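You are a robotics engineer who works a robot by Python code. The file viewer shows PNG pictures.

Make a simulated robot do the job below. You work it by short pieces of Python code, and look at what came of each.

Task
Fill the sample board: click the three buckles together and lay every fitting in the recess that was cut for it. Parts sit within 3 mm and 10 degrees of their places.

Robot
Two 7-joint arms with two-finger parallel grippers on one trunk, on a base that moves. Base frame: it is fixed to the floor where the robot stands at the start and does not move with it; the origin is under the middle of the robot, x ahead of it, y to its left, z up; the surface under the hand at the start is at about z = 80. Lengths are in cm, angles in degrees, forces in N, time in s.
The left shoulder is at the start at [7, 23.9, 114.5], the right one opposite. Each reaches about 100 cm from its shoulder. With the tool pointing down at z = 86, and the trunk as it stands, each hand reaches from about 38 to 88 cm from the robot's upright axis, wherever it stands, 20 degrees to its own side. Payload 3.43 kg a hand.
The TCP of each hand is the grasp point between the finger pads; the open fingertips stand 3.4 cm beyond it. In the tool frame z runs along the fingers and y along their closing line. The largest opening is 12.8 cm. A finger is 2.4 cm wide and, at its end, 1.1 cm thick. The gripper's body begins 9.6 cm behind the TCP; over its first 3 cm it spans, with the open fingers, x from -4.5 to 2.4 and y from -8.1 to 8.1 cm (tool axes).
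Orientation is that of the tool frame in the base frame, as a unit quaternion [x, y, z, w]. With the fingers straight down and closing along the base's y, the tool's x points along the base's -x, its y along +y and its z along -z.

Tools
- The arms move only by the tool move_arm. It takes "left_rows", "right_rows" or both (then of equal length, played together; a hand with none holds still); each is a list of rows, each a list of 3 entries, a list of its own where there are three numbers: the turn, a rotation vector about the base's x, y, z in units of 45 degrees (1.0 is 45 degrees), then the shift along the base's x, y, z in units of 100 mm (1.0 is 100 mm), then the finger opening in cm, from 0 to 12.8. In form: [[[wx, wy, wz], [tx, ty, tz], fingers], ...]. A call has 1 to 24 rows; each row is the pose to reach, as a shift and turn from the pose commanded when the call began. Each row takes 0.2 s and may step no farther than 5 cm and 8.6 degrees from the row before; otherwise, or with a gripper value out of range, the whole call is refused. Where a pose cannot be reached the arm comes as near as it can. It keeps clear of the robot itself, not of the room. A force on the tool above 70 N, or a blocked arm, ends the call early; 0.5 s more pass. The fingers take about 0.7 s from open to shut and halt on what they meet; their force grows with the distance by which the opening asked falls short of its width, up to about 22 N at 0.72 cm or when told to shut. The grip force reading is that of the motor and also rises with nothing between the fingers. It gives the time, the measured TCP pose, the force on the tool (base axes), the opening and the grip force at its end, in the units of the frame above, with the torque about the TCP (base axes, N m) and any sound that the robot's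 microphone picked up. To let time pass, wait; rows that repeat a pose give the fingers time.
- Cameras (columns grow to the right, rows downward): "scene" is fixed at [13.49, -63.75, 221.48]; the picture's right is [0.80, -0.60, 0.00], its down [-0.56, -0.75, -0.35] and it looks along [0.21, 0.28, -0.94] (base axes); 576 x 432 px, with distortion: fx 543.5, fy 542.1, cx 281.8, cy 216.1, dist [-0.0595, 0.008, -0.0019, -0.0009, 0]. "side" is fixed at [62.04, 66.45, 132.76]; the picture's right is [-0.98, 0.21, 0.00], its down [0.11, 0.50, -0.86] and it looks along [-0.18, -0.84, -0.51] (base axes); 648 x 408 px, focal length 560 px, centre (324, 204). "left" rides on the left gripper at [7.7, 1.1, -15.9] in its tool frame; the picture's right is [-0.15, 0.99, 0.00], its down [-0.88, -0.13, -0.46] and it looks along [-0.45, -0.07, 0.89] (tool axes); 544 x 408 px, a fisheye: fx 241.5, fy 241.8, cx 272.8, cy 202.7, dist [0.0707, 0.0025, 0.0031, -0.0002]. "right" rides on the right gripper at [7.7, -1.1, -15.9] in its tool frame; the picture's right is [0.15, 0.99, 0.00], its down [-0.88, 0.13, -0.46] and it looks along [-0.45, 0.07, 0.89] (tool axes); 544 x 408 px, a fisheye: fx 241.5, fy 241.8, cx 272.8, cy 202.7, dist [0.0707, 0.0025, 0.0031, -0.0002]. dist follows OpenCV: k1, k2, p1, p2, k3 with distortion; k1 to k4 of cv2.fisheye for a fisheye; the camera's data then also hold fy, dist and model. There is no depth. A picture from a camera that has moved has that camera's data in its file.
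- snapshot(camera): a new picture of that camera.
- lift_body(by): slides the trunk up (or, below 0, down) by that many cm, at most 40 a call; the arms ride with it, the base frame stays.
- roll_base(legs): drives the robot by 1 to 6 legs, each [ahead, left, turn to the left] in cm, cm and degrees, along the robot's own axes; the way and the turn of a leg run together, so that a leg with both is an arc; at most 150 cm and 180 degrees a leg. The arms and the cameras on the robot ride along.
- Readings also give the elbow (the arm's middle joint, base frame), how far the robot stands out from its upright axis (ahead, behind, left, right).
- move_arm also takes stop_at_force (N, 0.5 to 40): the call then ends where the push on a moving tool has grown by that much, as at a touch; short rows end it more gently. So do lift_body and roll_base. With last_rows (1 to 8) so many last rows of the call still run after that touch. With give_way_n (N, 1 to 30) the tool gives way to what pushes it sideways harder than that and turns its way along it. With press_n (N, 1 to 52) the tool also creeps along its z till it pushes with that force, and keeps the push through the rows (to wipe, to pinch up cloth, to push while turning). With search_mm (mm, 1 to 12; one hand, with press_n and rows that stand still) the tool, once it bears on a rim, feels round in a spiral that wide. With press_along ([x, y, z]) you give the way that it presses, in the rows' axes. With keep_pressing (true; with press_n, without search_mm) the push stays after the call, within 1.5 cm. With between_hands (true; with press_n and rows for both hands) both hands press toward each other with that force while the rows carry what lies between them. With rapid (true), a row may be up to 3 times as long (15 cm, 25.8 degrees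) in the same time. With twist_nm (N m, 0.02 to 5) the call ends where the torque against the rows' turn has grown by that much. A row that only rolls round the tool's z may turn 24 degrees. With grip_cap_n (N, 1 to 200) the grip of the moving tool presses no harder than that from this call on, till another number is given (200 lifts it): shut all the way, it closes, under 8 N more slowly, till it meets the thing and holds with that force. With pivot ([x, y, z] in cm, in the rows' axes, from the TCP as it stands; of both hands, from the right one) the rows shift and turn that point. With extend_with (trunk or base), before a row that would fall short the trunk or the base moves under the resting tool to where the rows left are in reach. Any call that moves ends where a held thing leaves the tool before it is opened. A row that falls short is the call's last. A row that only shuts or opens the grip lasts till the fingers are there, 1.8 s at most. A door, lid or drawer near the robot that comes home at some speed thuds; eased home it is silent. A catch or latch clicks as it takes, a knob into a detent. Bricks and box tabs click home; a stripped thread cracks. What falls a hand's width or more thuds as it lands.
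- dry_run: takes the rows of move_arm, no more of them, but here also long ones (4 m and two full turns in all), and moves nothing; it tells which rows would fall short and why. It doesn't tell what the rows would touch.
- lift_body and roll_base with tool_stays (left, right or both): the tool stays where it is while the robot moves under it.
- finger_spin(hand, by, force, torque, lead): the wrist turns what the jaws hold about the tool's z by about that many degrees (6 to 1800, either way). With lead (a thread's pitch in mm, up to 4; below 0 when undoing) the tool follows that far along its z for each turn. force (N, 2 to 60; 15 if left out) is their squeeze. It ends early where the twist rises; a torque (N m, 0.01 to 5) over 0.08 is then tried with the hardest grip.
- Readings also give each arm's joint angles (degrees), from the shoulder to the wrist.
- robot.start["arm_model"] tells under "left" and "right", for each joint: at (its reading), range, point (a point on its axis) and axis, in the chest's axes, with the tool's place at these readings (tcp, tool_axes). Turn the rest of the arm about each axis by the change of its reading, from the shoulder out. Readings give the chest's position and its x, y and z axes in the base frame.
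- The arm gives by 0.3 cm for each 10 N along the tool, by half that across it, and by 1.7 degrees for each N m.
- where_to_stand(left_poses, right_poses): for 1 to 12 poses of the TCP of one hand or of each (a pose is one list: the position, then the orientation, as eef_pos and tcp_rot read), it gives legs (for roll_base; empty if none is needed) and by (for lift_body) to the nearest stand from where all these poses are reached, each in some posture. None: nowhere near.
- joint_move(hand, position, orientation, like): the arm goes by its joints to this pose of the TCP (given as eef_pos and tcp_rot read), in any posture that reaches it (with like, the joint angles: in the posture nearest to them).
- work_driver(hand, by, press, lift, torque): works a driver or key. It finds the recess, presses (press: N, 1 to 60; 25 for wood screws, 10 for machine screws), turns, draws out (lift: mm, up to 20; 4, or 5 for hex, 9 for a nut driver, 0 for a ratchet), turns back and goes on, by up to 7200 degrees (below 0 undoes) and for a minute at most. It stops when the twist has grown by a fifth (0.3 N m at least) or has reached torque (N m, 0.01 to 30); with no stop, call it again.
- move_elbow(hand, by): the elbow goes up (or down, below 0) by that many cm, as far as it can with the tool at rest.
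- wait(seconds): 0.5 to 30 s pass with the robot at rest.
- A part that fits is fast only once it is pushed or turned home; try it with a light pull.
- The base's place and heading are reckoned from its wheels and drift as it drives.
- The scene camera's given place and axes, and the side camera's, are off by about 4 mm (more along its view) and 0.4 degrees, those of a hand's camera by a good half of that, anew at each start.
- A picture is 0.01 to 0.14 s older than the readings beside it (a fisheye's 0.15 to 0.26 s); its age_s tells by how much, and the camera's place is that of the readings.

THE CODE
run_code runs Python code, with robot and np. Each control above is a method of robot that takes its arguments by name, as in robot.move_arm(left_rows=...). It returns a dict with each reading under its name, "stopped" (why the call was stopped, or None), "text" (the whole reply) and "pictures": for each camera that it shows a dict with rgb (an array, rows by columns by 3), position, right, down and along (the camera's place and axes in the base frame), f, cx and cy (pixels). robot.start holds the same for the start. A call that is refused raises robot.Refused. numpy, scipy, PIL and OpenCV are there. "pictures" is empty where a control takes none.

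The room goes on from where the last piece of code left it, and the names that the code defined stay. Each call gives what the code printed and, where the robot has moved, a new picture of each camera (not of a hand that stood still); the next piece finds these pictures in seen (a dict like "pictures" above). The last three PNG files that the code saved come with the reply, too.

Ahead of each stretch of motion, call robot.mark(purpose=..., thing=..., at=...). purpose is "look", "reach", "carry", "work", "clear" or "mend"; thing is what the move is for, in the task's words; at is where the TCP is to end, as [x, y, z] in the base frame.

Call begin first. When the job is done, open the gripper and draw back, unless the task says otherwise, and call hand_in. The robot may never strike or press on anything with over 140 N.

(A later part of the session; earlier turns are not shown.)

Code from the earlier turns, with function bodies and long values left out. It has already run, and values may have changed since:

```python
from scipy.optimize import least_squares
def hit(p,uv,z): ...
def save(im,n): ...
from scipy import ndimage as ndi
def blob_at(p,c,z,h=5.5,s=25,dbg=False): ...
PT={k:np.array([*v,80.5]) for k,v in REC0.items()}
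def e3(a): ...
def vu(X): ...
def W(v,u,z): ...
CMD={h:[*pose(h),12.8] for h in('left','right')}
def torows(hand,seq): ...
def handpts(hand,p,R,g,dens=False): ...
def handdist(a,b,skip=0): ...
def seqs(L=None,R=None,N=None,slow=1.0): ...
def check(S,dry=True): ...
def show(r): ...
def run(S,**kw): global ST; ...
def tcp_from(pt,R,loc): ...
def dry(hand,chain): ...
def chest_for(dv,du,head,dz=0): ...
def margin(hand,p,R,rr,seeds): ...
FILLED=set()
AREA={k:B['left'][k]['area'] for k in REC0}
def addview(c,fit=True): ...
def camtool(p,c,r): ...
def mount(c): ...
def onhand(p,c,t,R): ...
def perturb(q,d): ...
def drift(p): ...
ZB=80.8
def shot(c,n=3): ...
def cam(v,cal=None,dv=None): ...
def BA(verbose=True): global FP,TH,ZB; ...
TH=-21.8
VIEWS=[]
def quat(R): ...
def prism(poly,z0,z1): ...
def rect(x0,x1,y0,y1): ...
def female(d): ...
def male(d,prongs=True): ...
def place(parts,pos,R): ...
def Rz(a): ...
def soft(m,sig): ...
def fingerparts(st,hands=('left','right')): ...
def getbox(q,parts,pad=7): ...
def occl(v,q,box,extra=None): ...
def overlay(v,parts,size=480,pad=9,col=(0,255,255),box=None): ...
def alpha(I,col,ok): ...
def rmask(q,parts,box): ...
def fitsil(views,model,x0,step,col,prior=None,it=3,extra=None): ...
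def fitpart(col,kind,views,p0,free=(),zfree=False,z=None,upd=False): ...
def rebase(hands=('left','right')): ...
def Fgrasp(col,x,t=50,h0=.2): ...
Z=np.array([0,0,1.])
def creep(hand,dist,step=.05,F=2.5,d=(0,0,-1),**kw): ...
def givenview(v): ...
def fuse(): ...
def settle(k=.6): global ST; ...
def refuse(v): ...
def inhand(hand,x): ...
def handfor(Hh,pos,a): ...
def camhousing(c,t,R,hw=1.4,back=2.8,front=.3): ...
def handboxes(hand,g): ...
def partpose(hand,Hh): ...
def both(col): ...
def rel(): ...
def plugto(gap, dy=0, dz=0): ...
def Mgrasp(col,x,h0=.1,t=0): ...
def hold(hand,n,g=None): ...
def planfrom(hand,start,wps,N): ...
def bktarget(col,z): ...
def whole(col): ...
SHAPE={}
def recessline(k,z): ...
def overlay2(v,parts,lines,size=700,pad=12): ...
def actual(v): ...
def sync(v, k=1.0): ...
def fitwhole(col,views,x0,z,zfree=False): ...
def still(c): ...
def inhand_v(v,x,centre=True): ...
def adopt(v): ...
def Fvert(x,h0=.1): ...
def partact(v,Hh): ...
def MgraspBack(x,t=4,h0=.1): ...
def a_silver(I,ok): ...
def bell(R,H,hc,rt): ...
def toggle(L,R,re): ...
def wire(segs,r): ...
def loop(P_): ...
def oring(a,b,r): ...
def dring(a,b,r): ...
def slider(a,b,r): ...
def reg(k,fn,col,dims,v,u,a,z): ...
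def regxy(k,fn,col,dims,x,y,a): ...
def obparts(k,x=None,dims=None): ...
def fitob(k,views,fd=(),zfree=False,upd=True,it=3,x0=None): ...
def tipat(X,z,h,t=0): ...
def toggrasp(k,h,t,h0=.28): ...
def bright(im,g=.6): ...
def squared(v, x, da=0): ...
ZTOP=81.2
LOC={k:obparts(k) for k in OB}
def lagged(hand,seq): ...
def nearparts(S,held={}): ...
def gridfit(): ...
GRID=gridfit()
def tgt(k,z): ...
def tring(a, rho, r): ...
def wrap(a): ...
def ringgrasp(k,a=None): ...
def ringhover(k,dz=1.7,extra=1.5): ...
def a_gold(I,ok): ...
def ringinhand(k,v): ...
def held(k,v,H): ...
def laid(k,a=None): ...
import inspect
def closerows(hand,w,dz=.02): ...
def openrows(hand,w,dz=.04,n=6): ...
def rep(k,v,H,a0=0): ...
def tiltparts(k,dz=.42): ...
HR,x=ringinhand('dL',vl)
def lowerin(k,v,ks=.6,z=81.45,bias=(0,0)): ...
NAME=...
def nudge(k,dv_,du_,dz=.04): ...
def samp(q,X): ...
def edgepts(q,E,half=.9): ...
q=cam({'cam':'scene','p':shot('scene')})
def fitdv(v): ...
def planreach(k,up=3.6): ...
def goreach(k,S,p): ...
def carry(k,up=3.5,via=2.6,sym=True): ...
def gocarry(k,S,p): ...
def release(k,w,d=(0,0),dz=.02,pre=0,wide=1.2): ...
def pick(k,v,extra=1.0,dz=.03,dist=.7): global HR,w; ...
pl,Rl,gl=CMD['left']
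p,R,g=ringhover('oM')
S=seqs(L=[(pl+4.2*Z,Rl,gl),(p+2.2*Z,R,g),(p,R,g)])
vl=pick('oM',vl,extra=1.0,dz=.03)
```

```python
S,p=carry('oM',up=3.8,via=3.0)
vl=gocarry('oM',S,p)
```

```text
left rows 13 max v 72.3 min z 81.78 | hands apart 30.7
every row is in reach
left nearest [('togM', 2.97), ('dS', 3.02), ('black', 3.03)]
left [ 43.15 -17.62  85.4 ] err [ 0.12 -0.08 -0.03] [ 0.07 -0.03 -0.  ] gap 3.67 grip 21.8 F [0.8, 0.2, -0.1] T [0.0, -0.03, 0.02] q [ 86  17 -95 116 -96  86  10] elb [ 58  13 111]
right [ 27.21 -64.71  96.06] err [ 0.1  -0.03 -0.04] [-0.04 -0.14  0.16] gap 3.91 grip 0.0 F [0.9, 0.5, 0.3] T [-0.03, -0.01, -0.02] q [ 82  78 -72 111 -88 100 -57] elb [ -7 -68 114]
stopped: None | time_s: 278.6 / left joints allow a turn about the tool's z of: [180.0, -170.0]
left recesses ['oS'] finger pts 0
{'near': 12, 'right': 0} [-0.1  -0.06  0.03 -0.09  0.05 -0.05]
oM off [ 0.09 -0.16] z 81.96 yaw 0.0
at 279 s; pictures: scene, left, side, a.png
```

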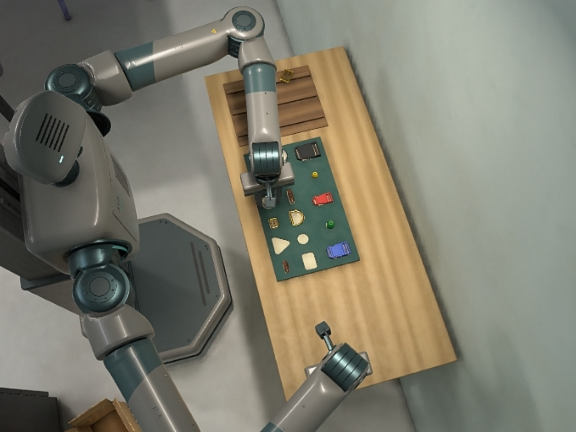

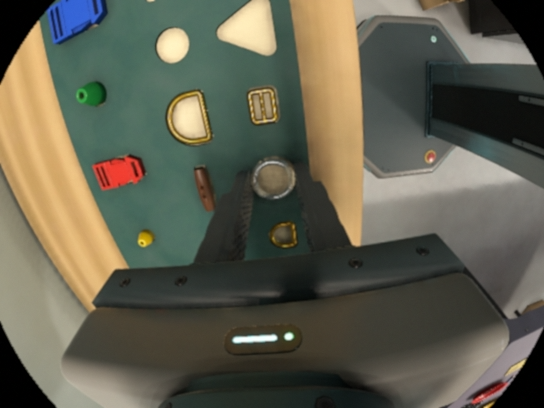

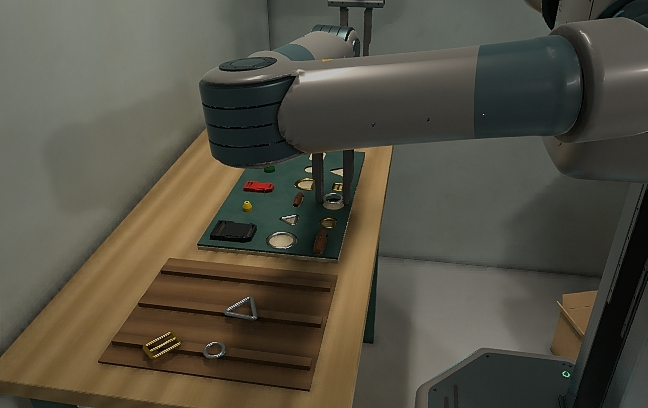

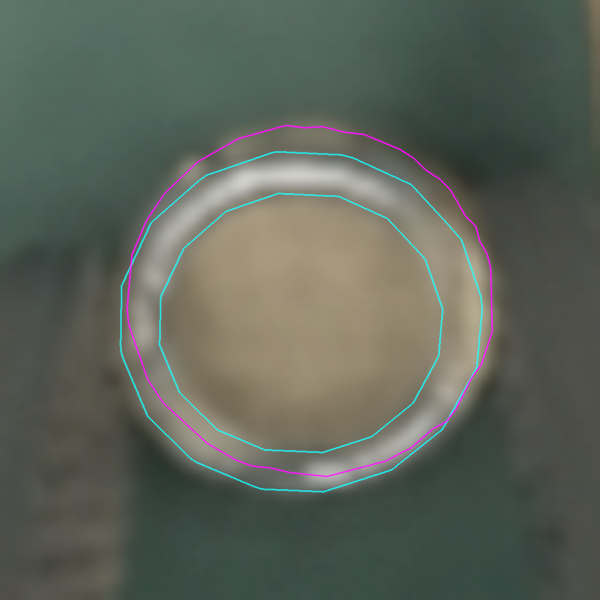

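```python
def lowerin(k,v,ks=.3,z=81.24):
    sync(v,ks); p,R=handfor(HR,tgt(k,z),TH)
    robot.mark(purpose='carry',thing=NAME[k]+' into its recess',at=[float(x) for x in p])
    run({'left':[(p+d*Z,R,0) for d in(.45,.22,.08,0)]},stop_at_force=3); settle()
    v=addview('left'); fitdv(v); print(v.get('edges'),np.round(v['dv'],2)); rep(k,v,HR)
    save(bright(overlay2(v,held(k,v,HR),[recessline(k,ZTOP)],600),.7),'a.png'); return v
vl=lowerin('oM',vl)
```

```text
left [ 43.08 -17.51  84.77] err [0.05 0.03 0.1 ] [ 0.07 -0.03 -0.  ] gap 3.67 grip 21.6 F [0.6, -0.8, 0.1] T [-0.01, -0.01, -0.03] q [ 85  17 -95 117 -97  86  10] elb [ 58  13 111]
right [ 27.21 -64.71  96.06] err [ 0.11 -0.03 -0.04] [-0.01  0.02  0.18] gap 3.91 grip 0.1 F [0.6, -0.2, 0.0] T [-0.02, 0.01, 0.01] q [ 82  78 -72 111 -88 100 -57] elb [ -7 -68 114]
stopped: None | time_s: 280.3 / left joints allow a turn about the tool's z of: [180.0, -170.0]
left recesses ['oS'] finger pts 0
{'near': 12, 'right': 0} [-0.05 -0.06  0.03 -0.1   0.02 -0.  ]
oM off [-0.01 -0.11] z 81.35 yaw -0.0
at 281 s; pictures: scene, left, side, a.png
```

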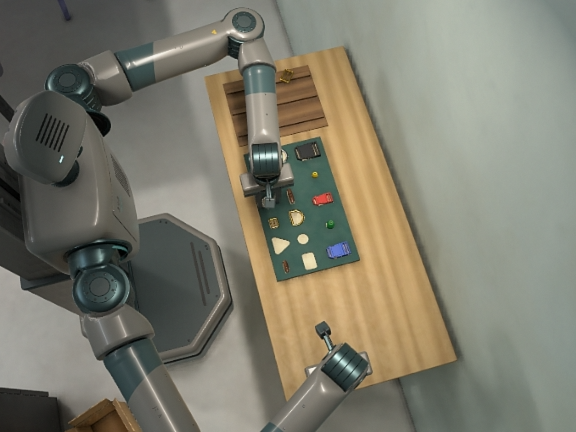

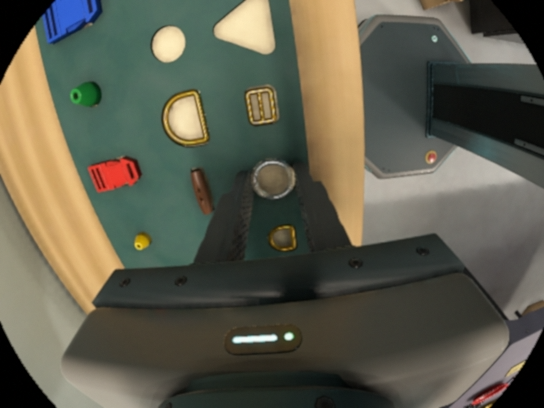

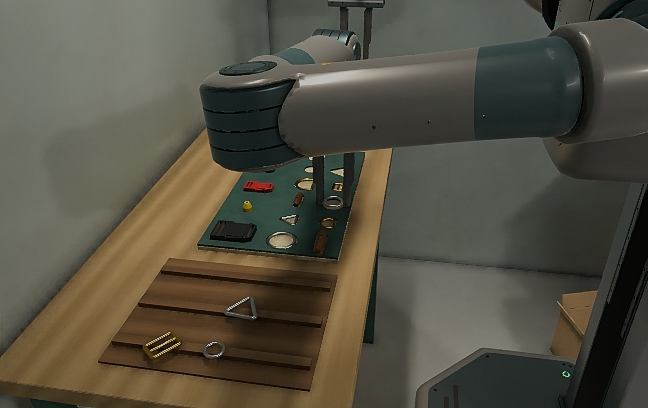

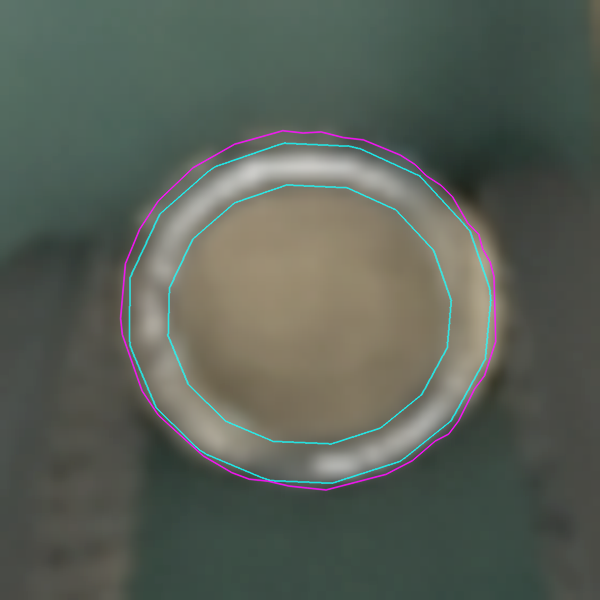

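```python
def release(k,w,d=(0,0),dz=.02,pre=0,wide=1.2):
    p,R,_=CMD['left']; p=p+d[0]*e3(TH)+d[1]*e3(TH+90)+dz*Z
    vs0={'cam':'side','p':shot('side',6)}
    robot.mark(purpose='clear',thing=NAME[k],at=[float(x) for x in p])
    run({'left':[(p,R,0)]*pre+[(p,R,w+g) for g in(.1,.35,.8,wide)]}); settle()
    FILLED.add(k); LOC[k]=laid(k)
    v=addview('left'); fitdv(v); vs={'cam':'side','p':shot('side',6)}
    b=getbox(cam(v),laid(k),9); b2=getbox(cam(vs),laid(k),9)
    save(np.concatenate([np.concatenate([bright(overlay(v,[],500,box=b),.7),bright(overlay(v,laid(k),500,box=b),.7)],1),np.concatenate([bright(overlay(vs0,laid(k),500,box=b2),.7),bright(overlay(vs,laid(k),500,box=b2),.7)],1)],0),'a.png')
    return v
vl=release('oM',3.67,(0,.06),dz=-.1,pre=1)
```

```text
left [ 42.98 -17.46  84.51] err [-0.07  0.04 -0.11] [-0.03 -0.08  0.  ] gap 4.82 grip 0.1 F [-1.8, -0.3, 2.8] T [-0.1, -0.05, 0.0] q [ 85  17 -95 117 -97  86  10] elb [ 58  13 111]
right [ 27.19 -64.71  96.06] err [ 0.08 -0.03 -0.04] [-0.01  0.01  0.14] gap 3.91 grip 0.0 F [0.2, 0.2, 0.5] T [-0.01, 0.06, 0.01] q [ 82  78 -72 111 -88 100 -57] elb [ -7 -68 114]
stopped: None | time_s: 282.2 / left joints allow a turn about the tool's z of: [180.0, -170.0]
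left recesses ['oS'] finger pts 1
at 283 s; pictures: scene, left, side, a.png
```

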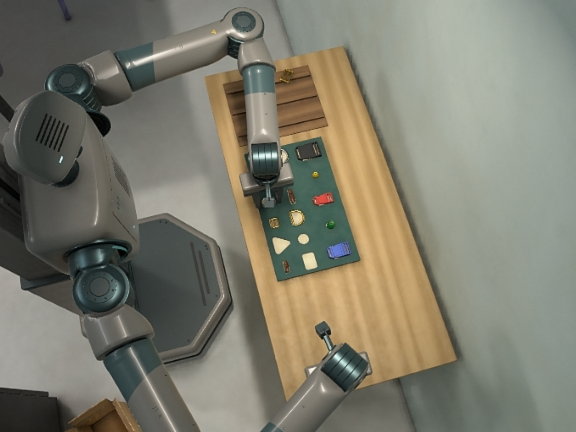

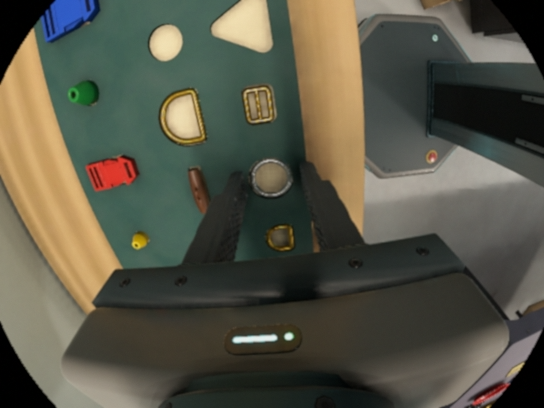

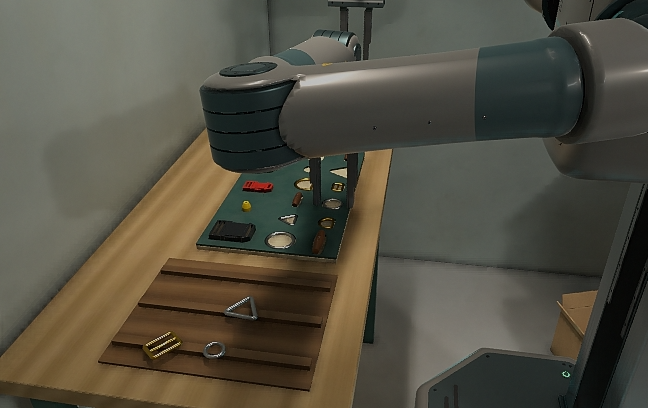

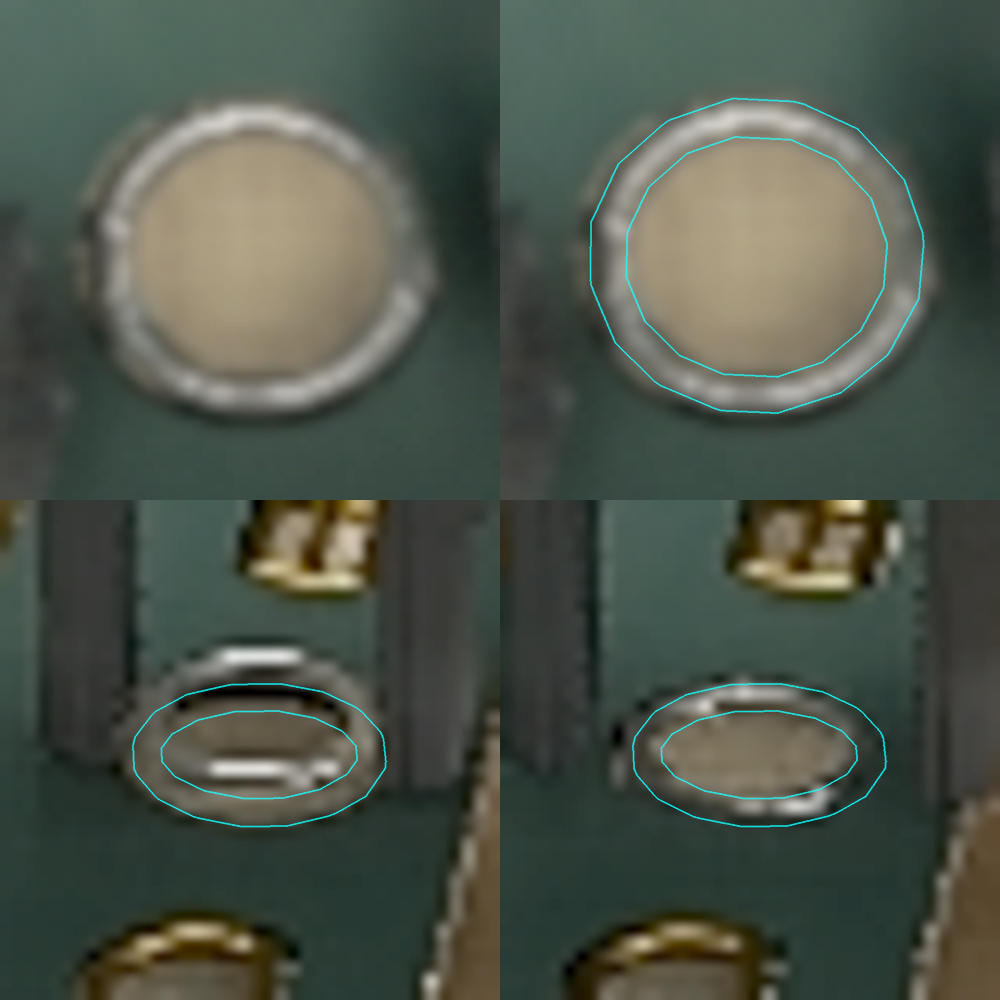

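```python
EA={'near':(0,43.25,-1,-22,15),'far':(0,66.1,1,-22,15),'right':(1,-22.55,-1,44,65),'left':(1,15.65,1,44,65)}
def edgepts2(q,E,half=1.1,minz=.5):
    out={}
    for name,(ax,val,sg,lo,hi) in E.items():
        out[name]=[]
        for t in np.arange(lo,hi,.5):
            s=np.linspace(-half,half,45)
            X=np.array([W(val+sg*x,t,ZTOP) if ax==0 else W(t,val+sg*x,ZTOP) for x in s])
            prof,ok=samp(q,X)
            if not ok: continue
            a=prof[:8].mean(0); b=prof[-8:].mean(0)
            if not(a[1]>a[0]*1.15 and a[1]>a[2]-4 and a[1]>30 and b[0]>b[1]*1.08 and b[1]>b[2]*1.15 and b[0]>80): continue
            y=prof@np.array([.299,.587,.114])
            if y[:8].std()>5 or y[-8:].std()>9: continue
            g=np.gradient(ndi.gaussian_filter1d(y,2)); i=g.argmax()
            if not 8<i<36: continue
            wgt=np.clip(g-g[i]*.3,0,None); wgt[abs(np.arange(45)-i)>9]=0; x=(wgt*s).sum()/wgt.sum()
            out[name].append((t,val+sg*x))
    return {k:np.array(x).reshape(-1,2) for k,x in out.items()}
def lines(q):
    o=edgepts2(q,EA); L={}
    for k,a in o.items():
        if len(a)<6: continue
        t0=-3.5 if EA[k][0]==0 else 54.7
        s=least_squares(lambda x:(x[0]+x[1]*(a[:,0]-t0)-a[:,1])/.04,[EA[k][1],0],loss='soft_l1'); L[k]=s.x
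        print('  ',k,len(a),'t %.0f..%.0f'%(a[0,0],a[-1,0]),'val %.3f slope %.2f deg'%(s.x[0],np.degrees(s.x[1])))
    return o,L
print('before'); o0,L0=lines(q)
qn=cam({'cam':'scene','p':shot('scene',6)}); print('after'); o1,L1=lines(qn)
print(q['position'],qn['position'])
for k in EA:
    d0=dict(o0[k]); c=np.array([(t,x-d0[t]) for t,x in o1[k] if t in d0])
    if len(c)>4:
        t0=-3.5 if EA[k][0]==0 else 54.7
        f=np.polyfit(c[:,0]-t0,c[:,1],1); print(k,len(c),'shift %.3f slope %.3f deg'%(f[1],np.degrees(f[0])),'mean %.3f at t %.1f'%(c[:,1].mean(),c[:,0].mean()))
print(vl['dv'],vl['edges'])
```

```text
before
   near 72 t -22..14 val 43.171 slope 0.09 deg
   far 74 t -22..14 val 66.144 slope 0.06 deg
   right 35 t 44..64 val -22.966 slope -0.06 deg
   left 15 t 44..64 val 15.645 slope -0.05 deg
after
   near 42 t -22..-1 val 43.364 slope 0.50 deg
   far 74 t -22..14 val 66.300 slope 0.29 deg
   right 35 t 44..64 val -22.998 slope -0.31 deg
   left 21 t 44..64 val 15.606 slope -0.36 deg
[ 13.27789127 -63.94287305 221.1306925 ] [ 13.27789127 -63.94287305 221.1306925 ]
near 42 shift 0.151 slope 0.178 deg mean 0.125 at t -11.7
far 74 shift 0.156 slope 0.228 deg mean 0.155 at t -3.8
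right 35 shift -0.030 slope -0.249 deg mean -0.029 at t 54.5
left 6 shift -0.030 slope -0.220 deg mean -0.052 at t 60.2
[-0.18663956  0.05949537  0.0686302  -0.06360297  0.04883581  0.10273839] {'near': 12, 'right': 0}
at 283 s; pictures: none, as the robot has not moved
```

```python
C0=W(54.7,-3.5,0); RB=Rz(-.23); DB=.155*e3(TH)-.03*e3(TH+90)
TBd=lambda X:(np.asarray(X)-C0)@RB.T+C0+DB
for v in VIEWS: v['off']=True
for k in PT: PT[k]=TBd(PT[k])
for k in GRID: GRID[k]=TBd(GRID[k])
for k in LOC:
    if k not in('oS','triL','slL'): LOC[k]=[TBd(x) for x in LOC[k]]
E2={'near':(0,43.185+.155,-1,-22,15),'right':(1,-22.59-.03,-1,44,65)}
SL={'near':(.004,-3.5),'right':(-.004,54.7)}
src=inspect.getsource(fitdv).replace("val=np.array([E2[e[0]][1] for e in ep])","val=np.array([E2[e[0]][1]+SL[e[0]][0]*(e[1]-SL[e[0]][1]) for e in ep])")
exec(src)
vl=addview('left'); print(np.round(fitdv(vl),2),vl['edges'])
vs=addview('scene'); 
for k in vs['obs']: print(k,np.round(vu(hit(cam(vs),vs['obs'][k][0],ZB)[:2])-vu(PT[k][:2]),2))
S,p=planreach('oS',up=3.8)
```

```text
left recesses ['oS'] finger pts 1
[-0.06 -0.    0.05 -0.09  0.03  0.02] {'near': 12, 'right': 0}
scene recesses ['oS', 'slL', 'triL'] finger pts 0
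oS [0.02 0.02]
slL [-0.01  0.01]
triL [0.01 0.04]
left rows 15 max v 62.2 min z 81.73 | hands apart 30.8
every row is in reach
left nearest [('oM', 0.49), ('oS', 1.63), ('slL', 1.89)]
at 283 s; pictures: scene, side
```

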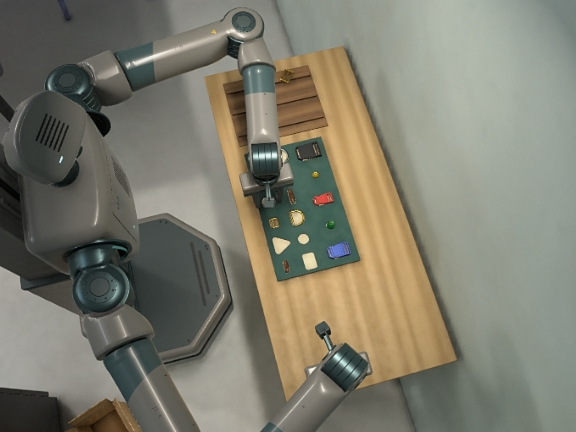

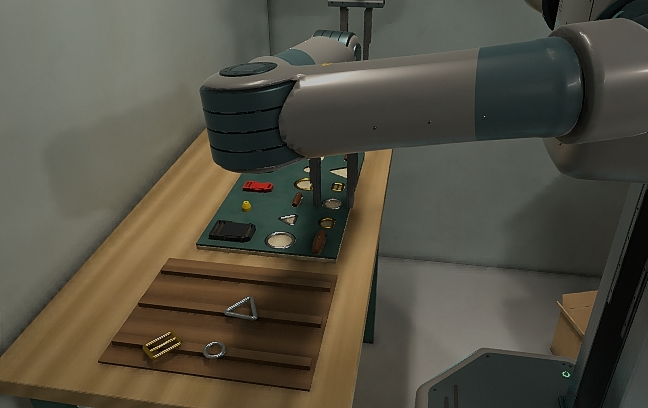

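```python
vl=goreach('oS',S,p)
qn2=cam({'cam':'scene','p':shot('scene',6)}); o2,L2=lines(qn2)
```

```text
left [65.33 14.58 86.09] err [-0.1   0.06 -0.2 ] [ 0.09  0.06 -0.26] gap 4.25 grip 0.0 F [0.4, 0.9, 0.6] T [0.02, -0.01, 0.0] q [ 88  62 -94 109 -93  84 -43] elb [ 50  45 113]
right [ 27.05 -64.51  96.05] err [-0.05  0.17 -0.05] [-0.01  0.02  0.12] gap 3.91 grip 0.0 F [0.4, 0.0, -0.3] T [0.01, -0.02, 0.03] q [ 82  78 -72 111 -88 100 -57] elb [ -6 -67 114]
stopped: None | time_s: 286.5 / left joints allow a turn about the tool's z of: [130.0, -210.0]
left recesses [] finger pts 0
[0. 0. 0. 0. 0. 0.]
oS vu [55.23 37.85] a-TH -0.0 z 81.19 dims []
   near 74 t -22..14 val 43.333 slope 0.35 deg
   far 74 t -22..14 val 66.302 slope 0.29 deg
   right 35 t 44..64 val -22.996 slope -0.32 deg
   left 31 t 44..64 val 15.609 slope -0.32 deg
at 287 s; pictures: scene, left, side, a.png
```

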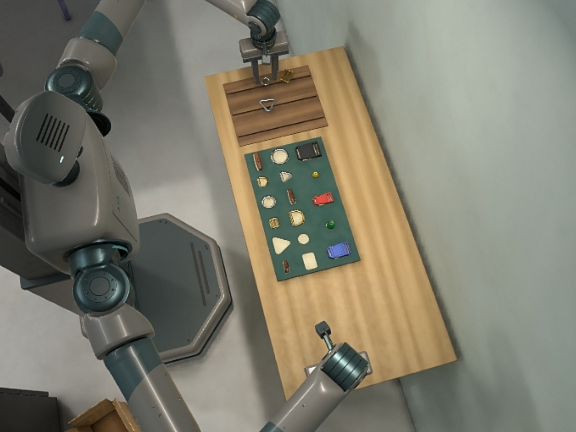

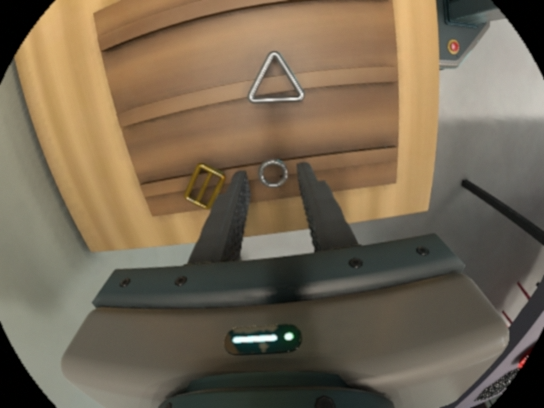

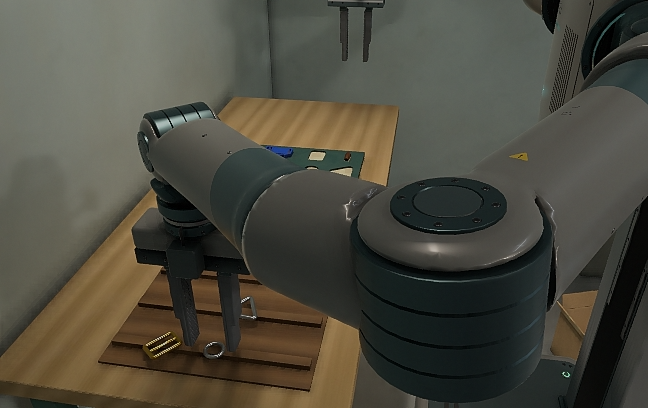

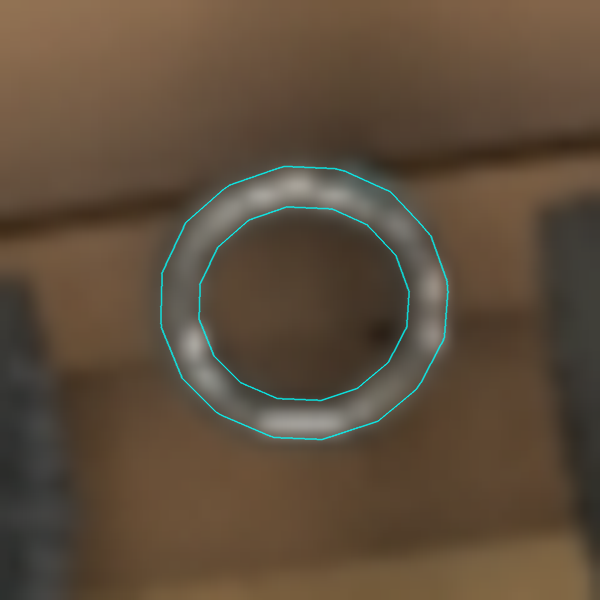

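```python
vl=pick('oS',vl,extra=1.0,dz=.03,dist=.77)
print(SHAPE['oS'].min(0),SHAPE['oS'].max(0))
```

```text
left [65.4  14.67 84.79] err [ 0.07 -0.01 -0.1 ] [ 0.13  0.22 -0.26] gap 3.64 grip 0.1 F [-0.5, 0.7, -0.4] T [-0.01, 0.01, 0.0] q [ 87  62 -95 109 -94  83 -43] elb [ 50  45 113]
right [ 27.04 -64.51  96.05] err [-0.02  0.07 -0.01] [-0.01  0.05  0.1 ] gap 3.91 grip 0.0 F [0.3, 0.8, 0.6] T [0.01, 0.02, -0.01] q [ 82  78 -72 111 -88 100 -57] elb [ -6 -67 114]
stopped: None | time_s: 288.2 / left joints allow a turn about the tool's z of: [130.0, -210.0]
left [65.46 14.7  84.59] err [0. 0. 0.] [0. 0. 0.] gap 3.64 grip 0.0 F [0.3, 0.5, 0.0] T [0.02, 0.0, -0.02] q [ 86  62 -95 109 -94  83 -43] elb [ 50  45 113]
right [ 27.05 -64.51  96.04] err [-0.01  0.07 -0.02] [-0.01  0.05  0.1 ] gap 3.91 grip 0.1 F [-0.1, -0.6, -0.2] T [-0.02, -0.03, 0.02] q [ 82  78 -72 111 -88 100 -57] elb [ -6 -68 114]
stopped: stopped in row 8 (left hand): the force on the tool changed by as much as was asked; the commanded pose now lies on the row's line, as far along as the tool got | time_s: 290.4 / left joints allow a turn about the tool's z of: [130.0, -210.0] / stopped in row 8 (left hand): the force on the tool changed by as much as was asked; the commanded pose now lies on the row's line, as far along as the tool got
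tips at 81.19
left [65.38 14.78 84.77] err [-0.08  0.08  0.15] [-0.38 -0.26  0.  ] gap 2.61 grip 21.4 F [0.7, -0.5, 0.1] T [-0.02, 0.02, -0.02] q [ 86  62 -95 109 -94  83 -43] elb [ 50  45 113]
right [ 27.04 -64.51  96.05] err [-0.02  0.07 -0.01] [-0.01  0.05 -0.06] gap 3.91 grip 0.0 F [0.0, 0.2, 0.7] T [0.01, 0.01, 0.0] q [ 82  78 -72 111 -88 100 -57] elb [ -6 -68 114]
stopped: None | time_s: 291.7 / left joints allow a turn about the tool's z of: [130.0, -210.0]
left recesses [] finger pts 0
oS vu [55.22 37.96] a-TH 0.0 z 81.30 dims []
in hand [0.03 0.05 3.43] yaw off square -0.2
[-1.47336674 -1.43088307] [1.47527554 1.42836241]
at 292 s; pictures: scene, left, side, a.png
```

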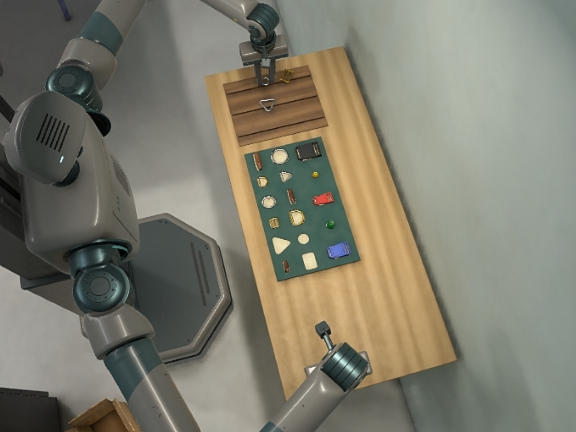

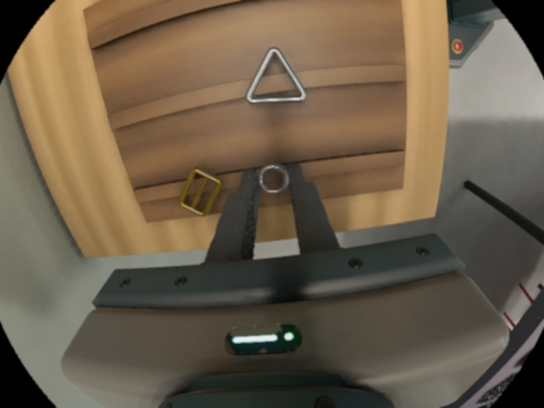

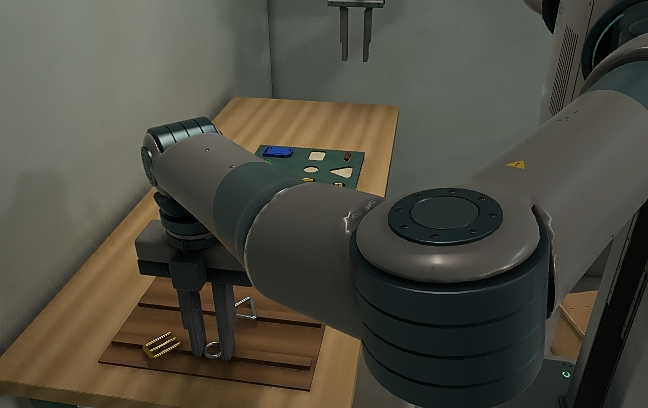

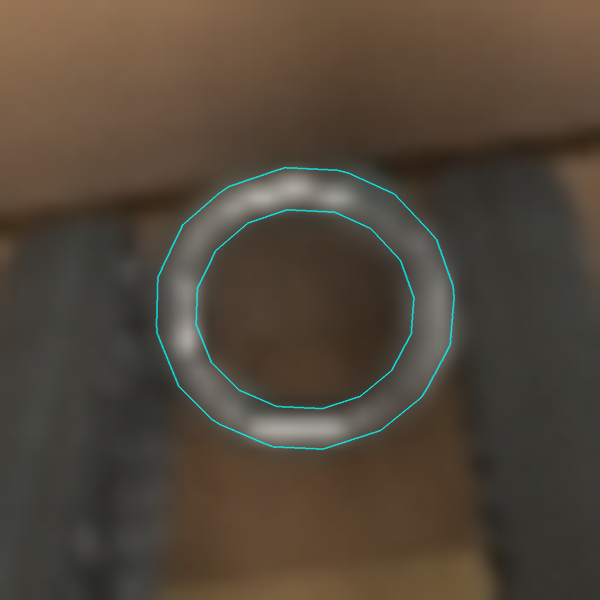

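```python
S,p=carry('oS',up=3.3,via=2.6)
vl=gocarry('oS',S,p)
```

```text
left rows 19 max v 62.1 min z 81.70 | hands apart 18.5
every row is in reach
left nearest [('slL', 2.11), ('togM', 2.54), ('dL', 2.76)]
left [ 44.3  -31.87  85.45] err [-0.14 -0.09  0.02] [-0.01 -0.02  0.31] gap 2.61 grip 21.7 F [-0.3, 0.0, 0.5] T [0.0, -0.01, 0.0] q [ 87   0 -94  91 -93  86   1] elb [ 54   1 112]
right [ 27.11 -64.61  96.11] err [ 0.07 -0.07  0.06] [-0.04 -0.1   0.09] gap 3.91 grip 0.0 F [0.1, 0.2, -0.9] T [0.0, 0.02, -0.02] q [ 82  78 -71 111 -88 101 -57] elb [ -6 -68 113]
stopped: None | time_s: 296.5 / left joints allow a turn about the tool's z of: [170.0, -170.0]
left recesses [] finger pts 0
{'near': 17, 'right': 19} [-0.09  0.05  0.03  0.04  0.1  -0.01]
oS off [-0.23 -0.15] z 82.02 yaw 0.4
at 297 s; pictures: scene, left, side, a.png
```

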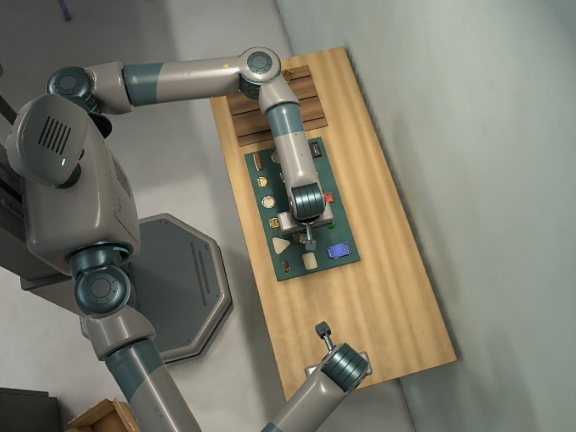

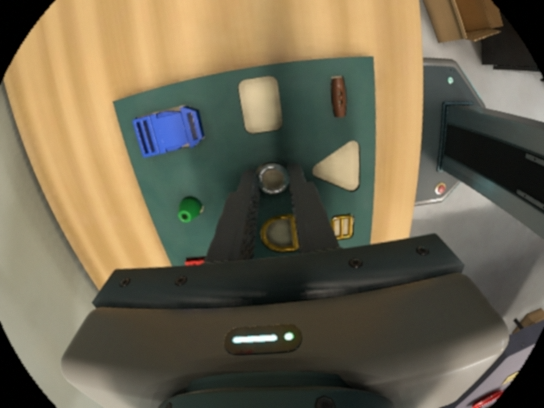

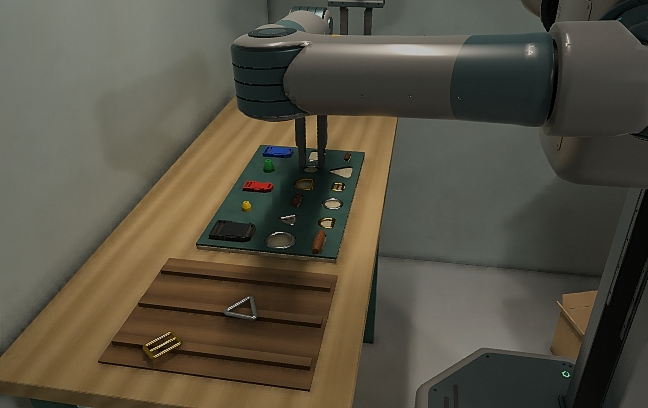

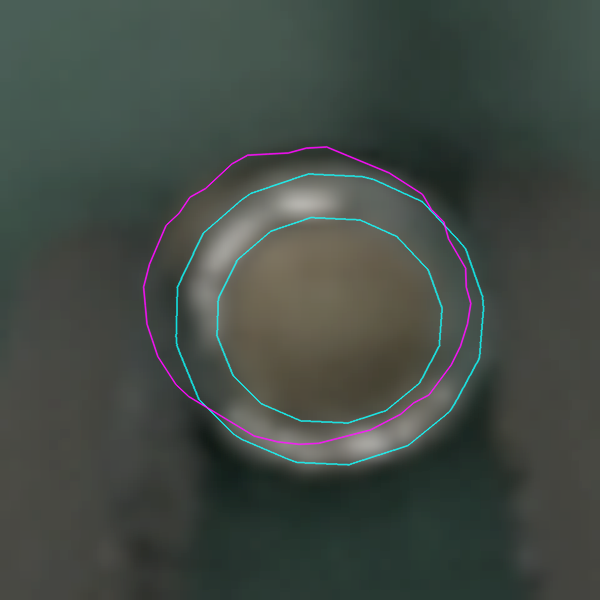

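```python
vl=lowerin('oS',vl,ks=.5,z=81.33)
q_=cam(vl)
for k in ['slL','triL']:
    b=blob_at(q_,PT[k],ZB)
    print(k,None if not b else (round(b['gfr'],2),round(b['area']/AREA[k],2),np.round(vu(b['X'][:2])-vu(PT[k][:2]),2)))
```

```text
left [ 44.54 -31.94  84.66] err [ 0.1  -0.16 -0.1 ] [ 0.09  0.04 -0.16] gap 2.61 grip 21.4 F [0.1, -0.2, 0.0] T [0.01, 0.03, -0.01] q [ 86   0 -94  90 -94  86   0] elb [ 54   1 111]
right [ 27.11 -64.62  96.1 ] err [0.02 0.01 0.07] [0.   0.06 0.13] gap 3.91 grip 0.1 F [-0.3, -0.3, -0.7] T [-0.02, -0.06, -0.01] q [ 82  78 -71 111 -88 101 -57] elb [ -6 -68 113]
stopped: None | time_s: 298.3 / left joints allow a turn about the tool's z of: [170.0, -170.0]
left recesses ['triL'] finger pts 0
{'near': 17, 'right': 18} [-0.06  0.07 -0.01  0.05  0.1   0.08]
oS off [0.06 0.04] z 81.22 yaw -0.1
slL (np.float64(0.79), np.float64(0.87), array([ 0.16, -0.13]))
triL (np.float64(0.96), np.float64(0.97), array([-0.17,  0.05]))
at 299 s; pictures: scene, left, side, a.png
```

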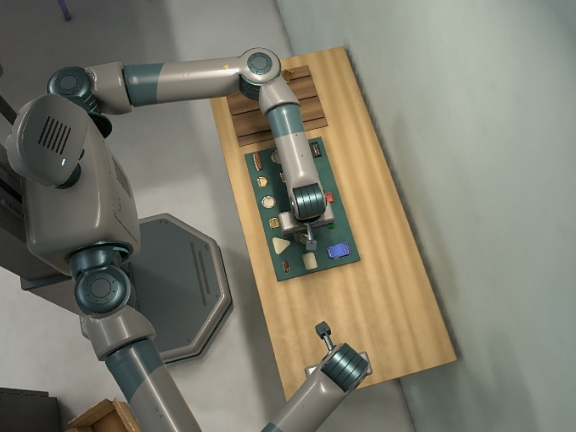

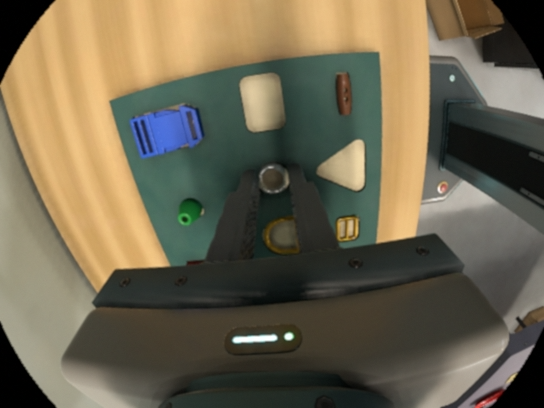

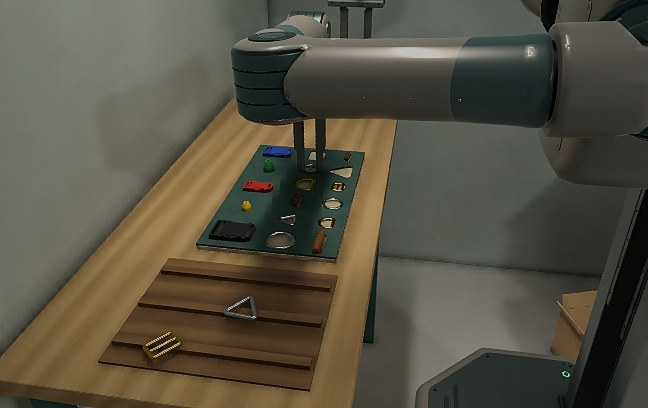

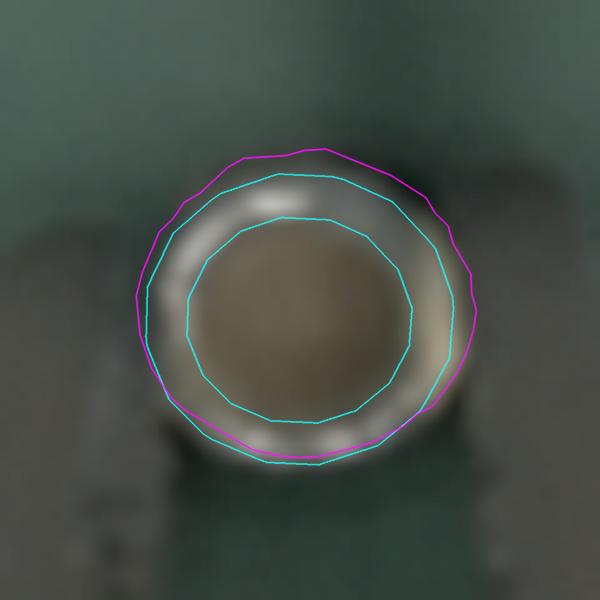

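```python
vl=release('oS',2.61,(-.02,-.02),dz=.06,wide=1.1)
```

```text
left [ 44.53 -31.92  84.76] err [ 0.04 -0.09  0.  ] [ 0.19  0.08 -0.05] gap 3.73 grip 0.0 F [0.0, 0.2, 0.2] T [0.03, -0.05, 0.0] q [ 87   0 -94  90 -94  86   0] elb [ 54   1 111]
right [ 27.11 -64.61  96.1 ] err [-0.    0.06  0.08] [0.01 0.05 0.1 ] gap 3.91 grip 0.0 F [0.2, -0.2, -0.2] T [-0.01, 0.0, -0.01] q [ 82  78 -71 111 -88 101 -57] elb [ -6 -68 113]
stopped: None | time_s: 299.9 / left joints allow a turn about the tool's z of: [170.0, -170.0]
left recesses ['triL'] finger pts 0
at 300 s; pictures: scene, left, side, a.png
```

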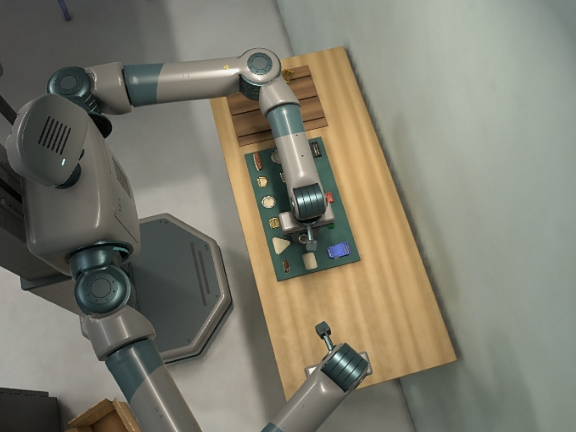

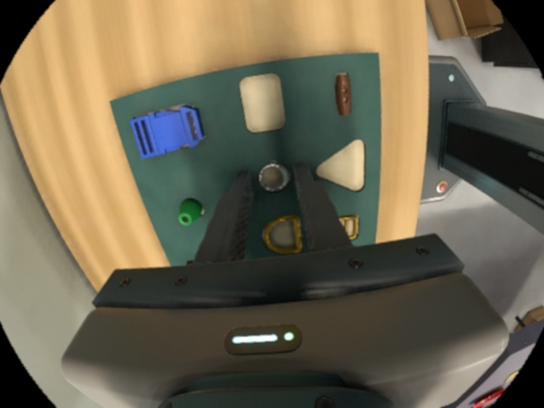

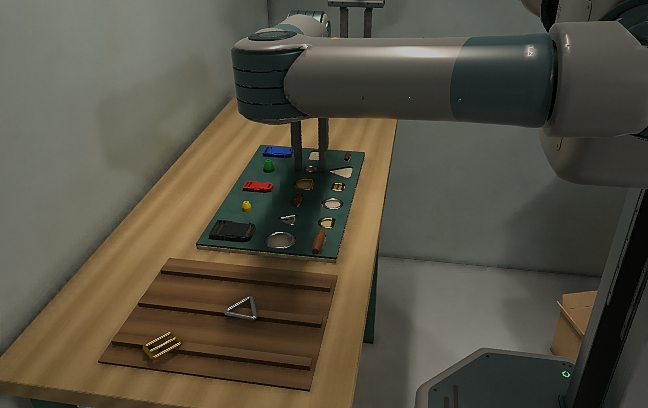

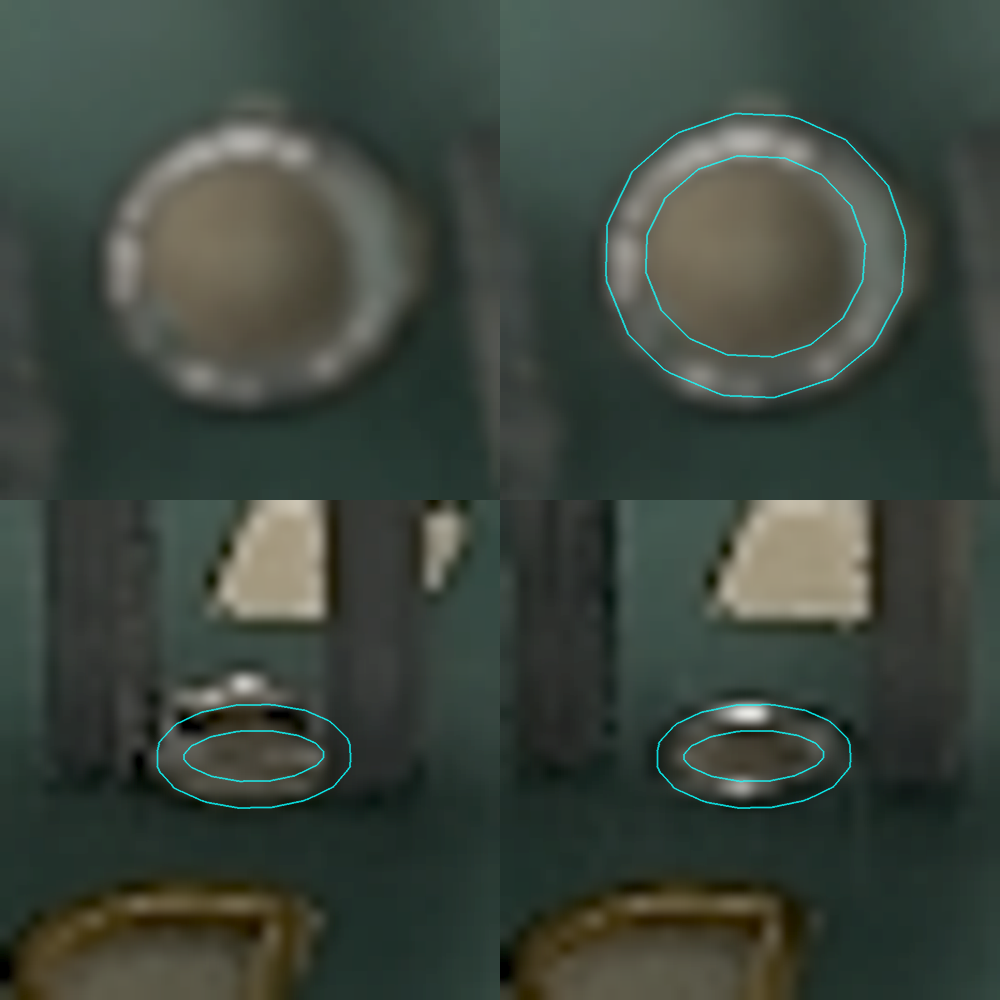

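```python
S,p=planreach('triL',up=3.6)
vl=goreach('triL',S,p); print(ringgrasp('triL'))
```

```text
left rows 16 max v 61.7 min z 81.91 | hands apart 18.5
every row is in reach
left nearest [('oS', 0.55), ('triL', 1.59), ('black', 3.07)]
left [61.85  7.73 86.27] err [ 0.09 -0.03 -0.02] [-0.16 -0.   -0.09] gap 5.66 grip 0.0 F [-0.6, 0.5, 1.6] T [0.0, 0.0, 0.01] q [ 88  55 -93 114 -93  86  -7] elb [ 53  41 113]
right [ 27.14 -64.57  96.12] err [0.02 0.11 0.1 ] [0.01 0.05 0.09] gap 3.91 grip 0.1 F [0.5, 0.4, 0.0] T [-0.04, 0.03, 0.03] q [ 82  78 -71 110 -88 101 -57] elb [ -6 -68 113]
stopped: None | time_s: 304.0 / left joints allow a turn about the tool's z of: [160.0, -180.0]
left recesses [] finger pts 2
[ 0.01 -0.   -0.01  0.01 -0.02  0.02]
triL vu [53.87 29.96] a-TH 23.7 z 81.19 dims []
(array([61.68544576,  7.87797631]), np.float64(-88.05540852005934), 4.236238865620188)
at 305 s; pictures: scene, left, side, a.png
```

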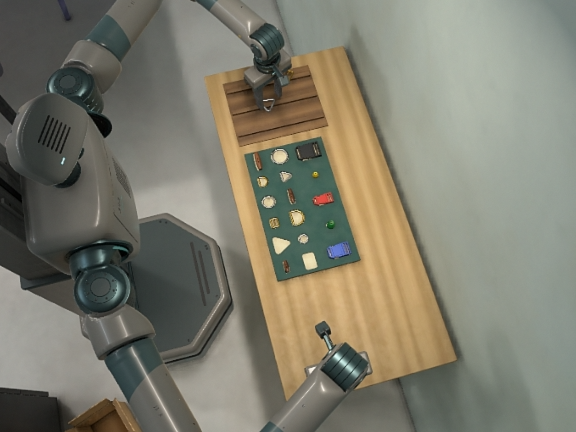

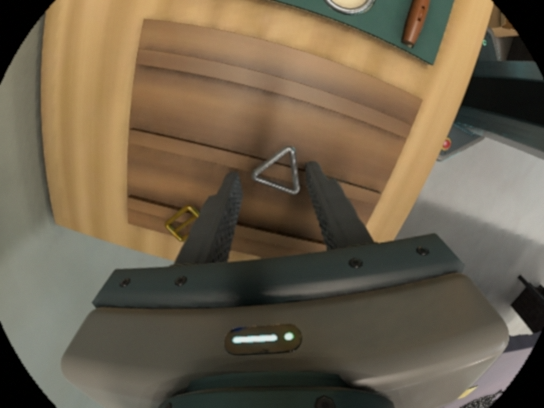

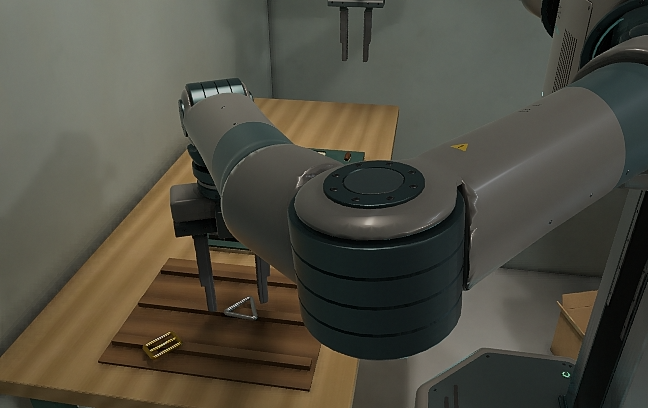

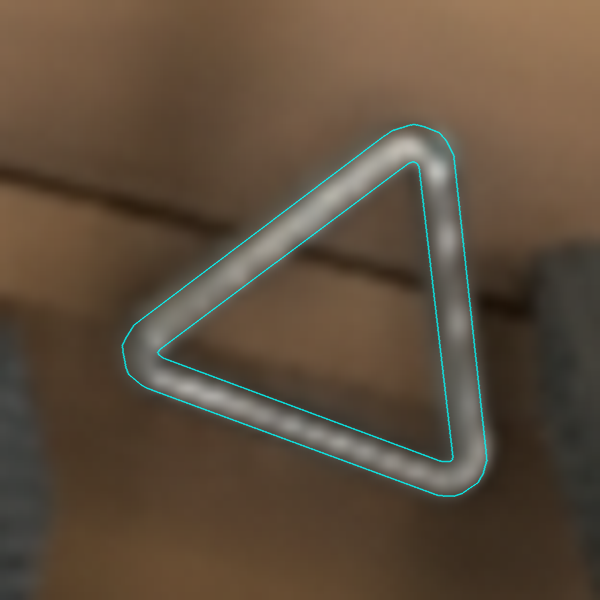

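```python
vl=pick('triL',vl,extra=1.0,dz=.03,dist=.77)
```

```text
left [61.6   7.97 84.81] err [-0.09  0.09 -0.08] [0.   0.   0.16] gap 5.25 grip 0.0 F [0.0, 0.6, 0.1] T [0.03, 0.03, 0.0] q [ 86  55 -94 114 -95  85  -7] elb [ 53  41 112]
right [ 27.12 -64.57  96.13] err [-0.03  0.05  0.07] [-0.01  0.06  0.08] gap 3.91 grip 0.0 F [-0.5, -1.0, 0.0] T [0.03, 0.03, -0.03] q [ 82  78 -71 110 -88 101 -57] elb [ -6 -68 113]
stopped: None | time_s: 306.2 / left joints allow a turn about the tool's z of: [160.0, -180.0]
left [61.63  7.76 84.7 ] err [0. 0. 0.] [0. 0. 0.] gap 5.25 grip 0.1 F [0.0, -0.2, -0.3] T [0.0, 0.01, -0.02] q [ 86  55 -94 114 -95  85  -7] elb [ 53  41 112]
right [ 27.14 -64.57  96.11] err [-0.01  0.05  0.05] [-0.01  0.06  0.08] gap 3.91 grip 0.1 F [-0.5, 0.3, 0.6] T [0.02, 0.01, 0.02] q [ 82  78 -71 110 -88 101 -57] elb [ -6 -68 113]
stopped: stopped in row 8 (left hand): the force on the tool changed by as much as was asked; the commanded pose now lies on the row's line, as far along as the tool got | time_s: 308.3 / left joints allow a turn about the tool's z of: [160.0, -180.0] / stopped in row 8 (left hand): the force on the tool changed by as much as was asked; the commanded pose now lies on the row's line, as far along as the tool got
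tips at 81.3
left [61.59  7.71 84.72] err [-0.04 -0.05 -0.01] [0.16 0.17 0.  ] gap 4.23 grip 21.7 F [-0.3, -0.3, -0.7] T [0.02, 0.0, -0.04] q [ 86  55 -94 114 -95  85  -7] elb [ 53  41 112]
right [ 27.12 -64.57  96.13] err [-0.03  0.05  0.07] [-0.01  0.06  0.08] gap 3.91 grip 0.1 F [0.6, -0.4, 1.0] T [0.02, 0.02, -0.02] q [ 82  78 -71 110 -88 101 -57] elb [ -6 -68 113]
stopped: None | time_s: 309.7 / left joints allow a turn about the tool's z of: [160.0, -180.0]
left recesses [] finger pts 0
triL vu [53.8 30. ] a-TH 23.5 z 81.21 dims []
in hand [-0.09  0.54  3.43] yaw off square 0.4
at 310 s; pictures: scene, left, side, a.png
```

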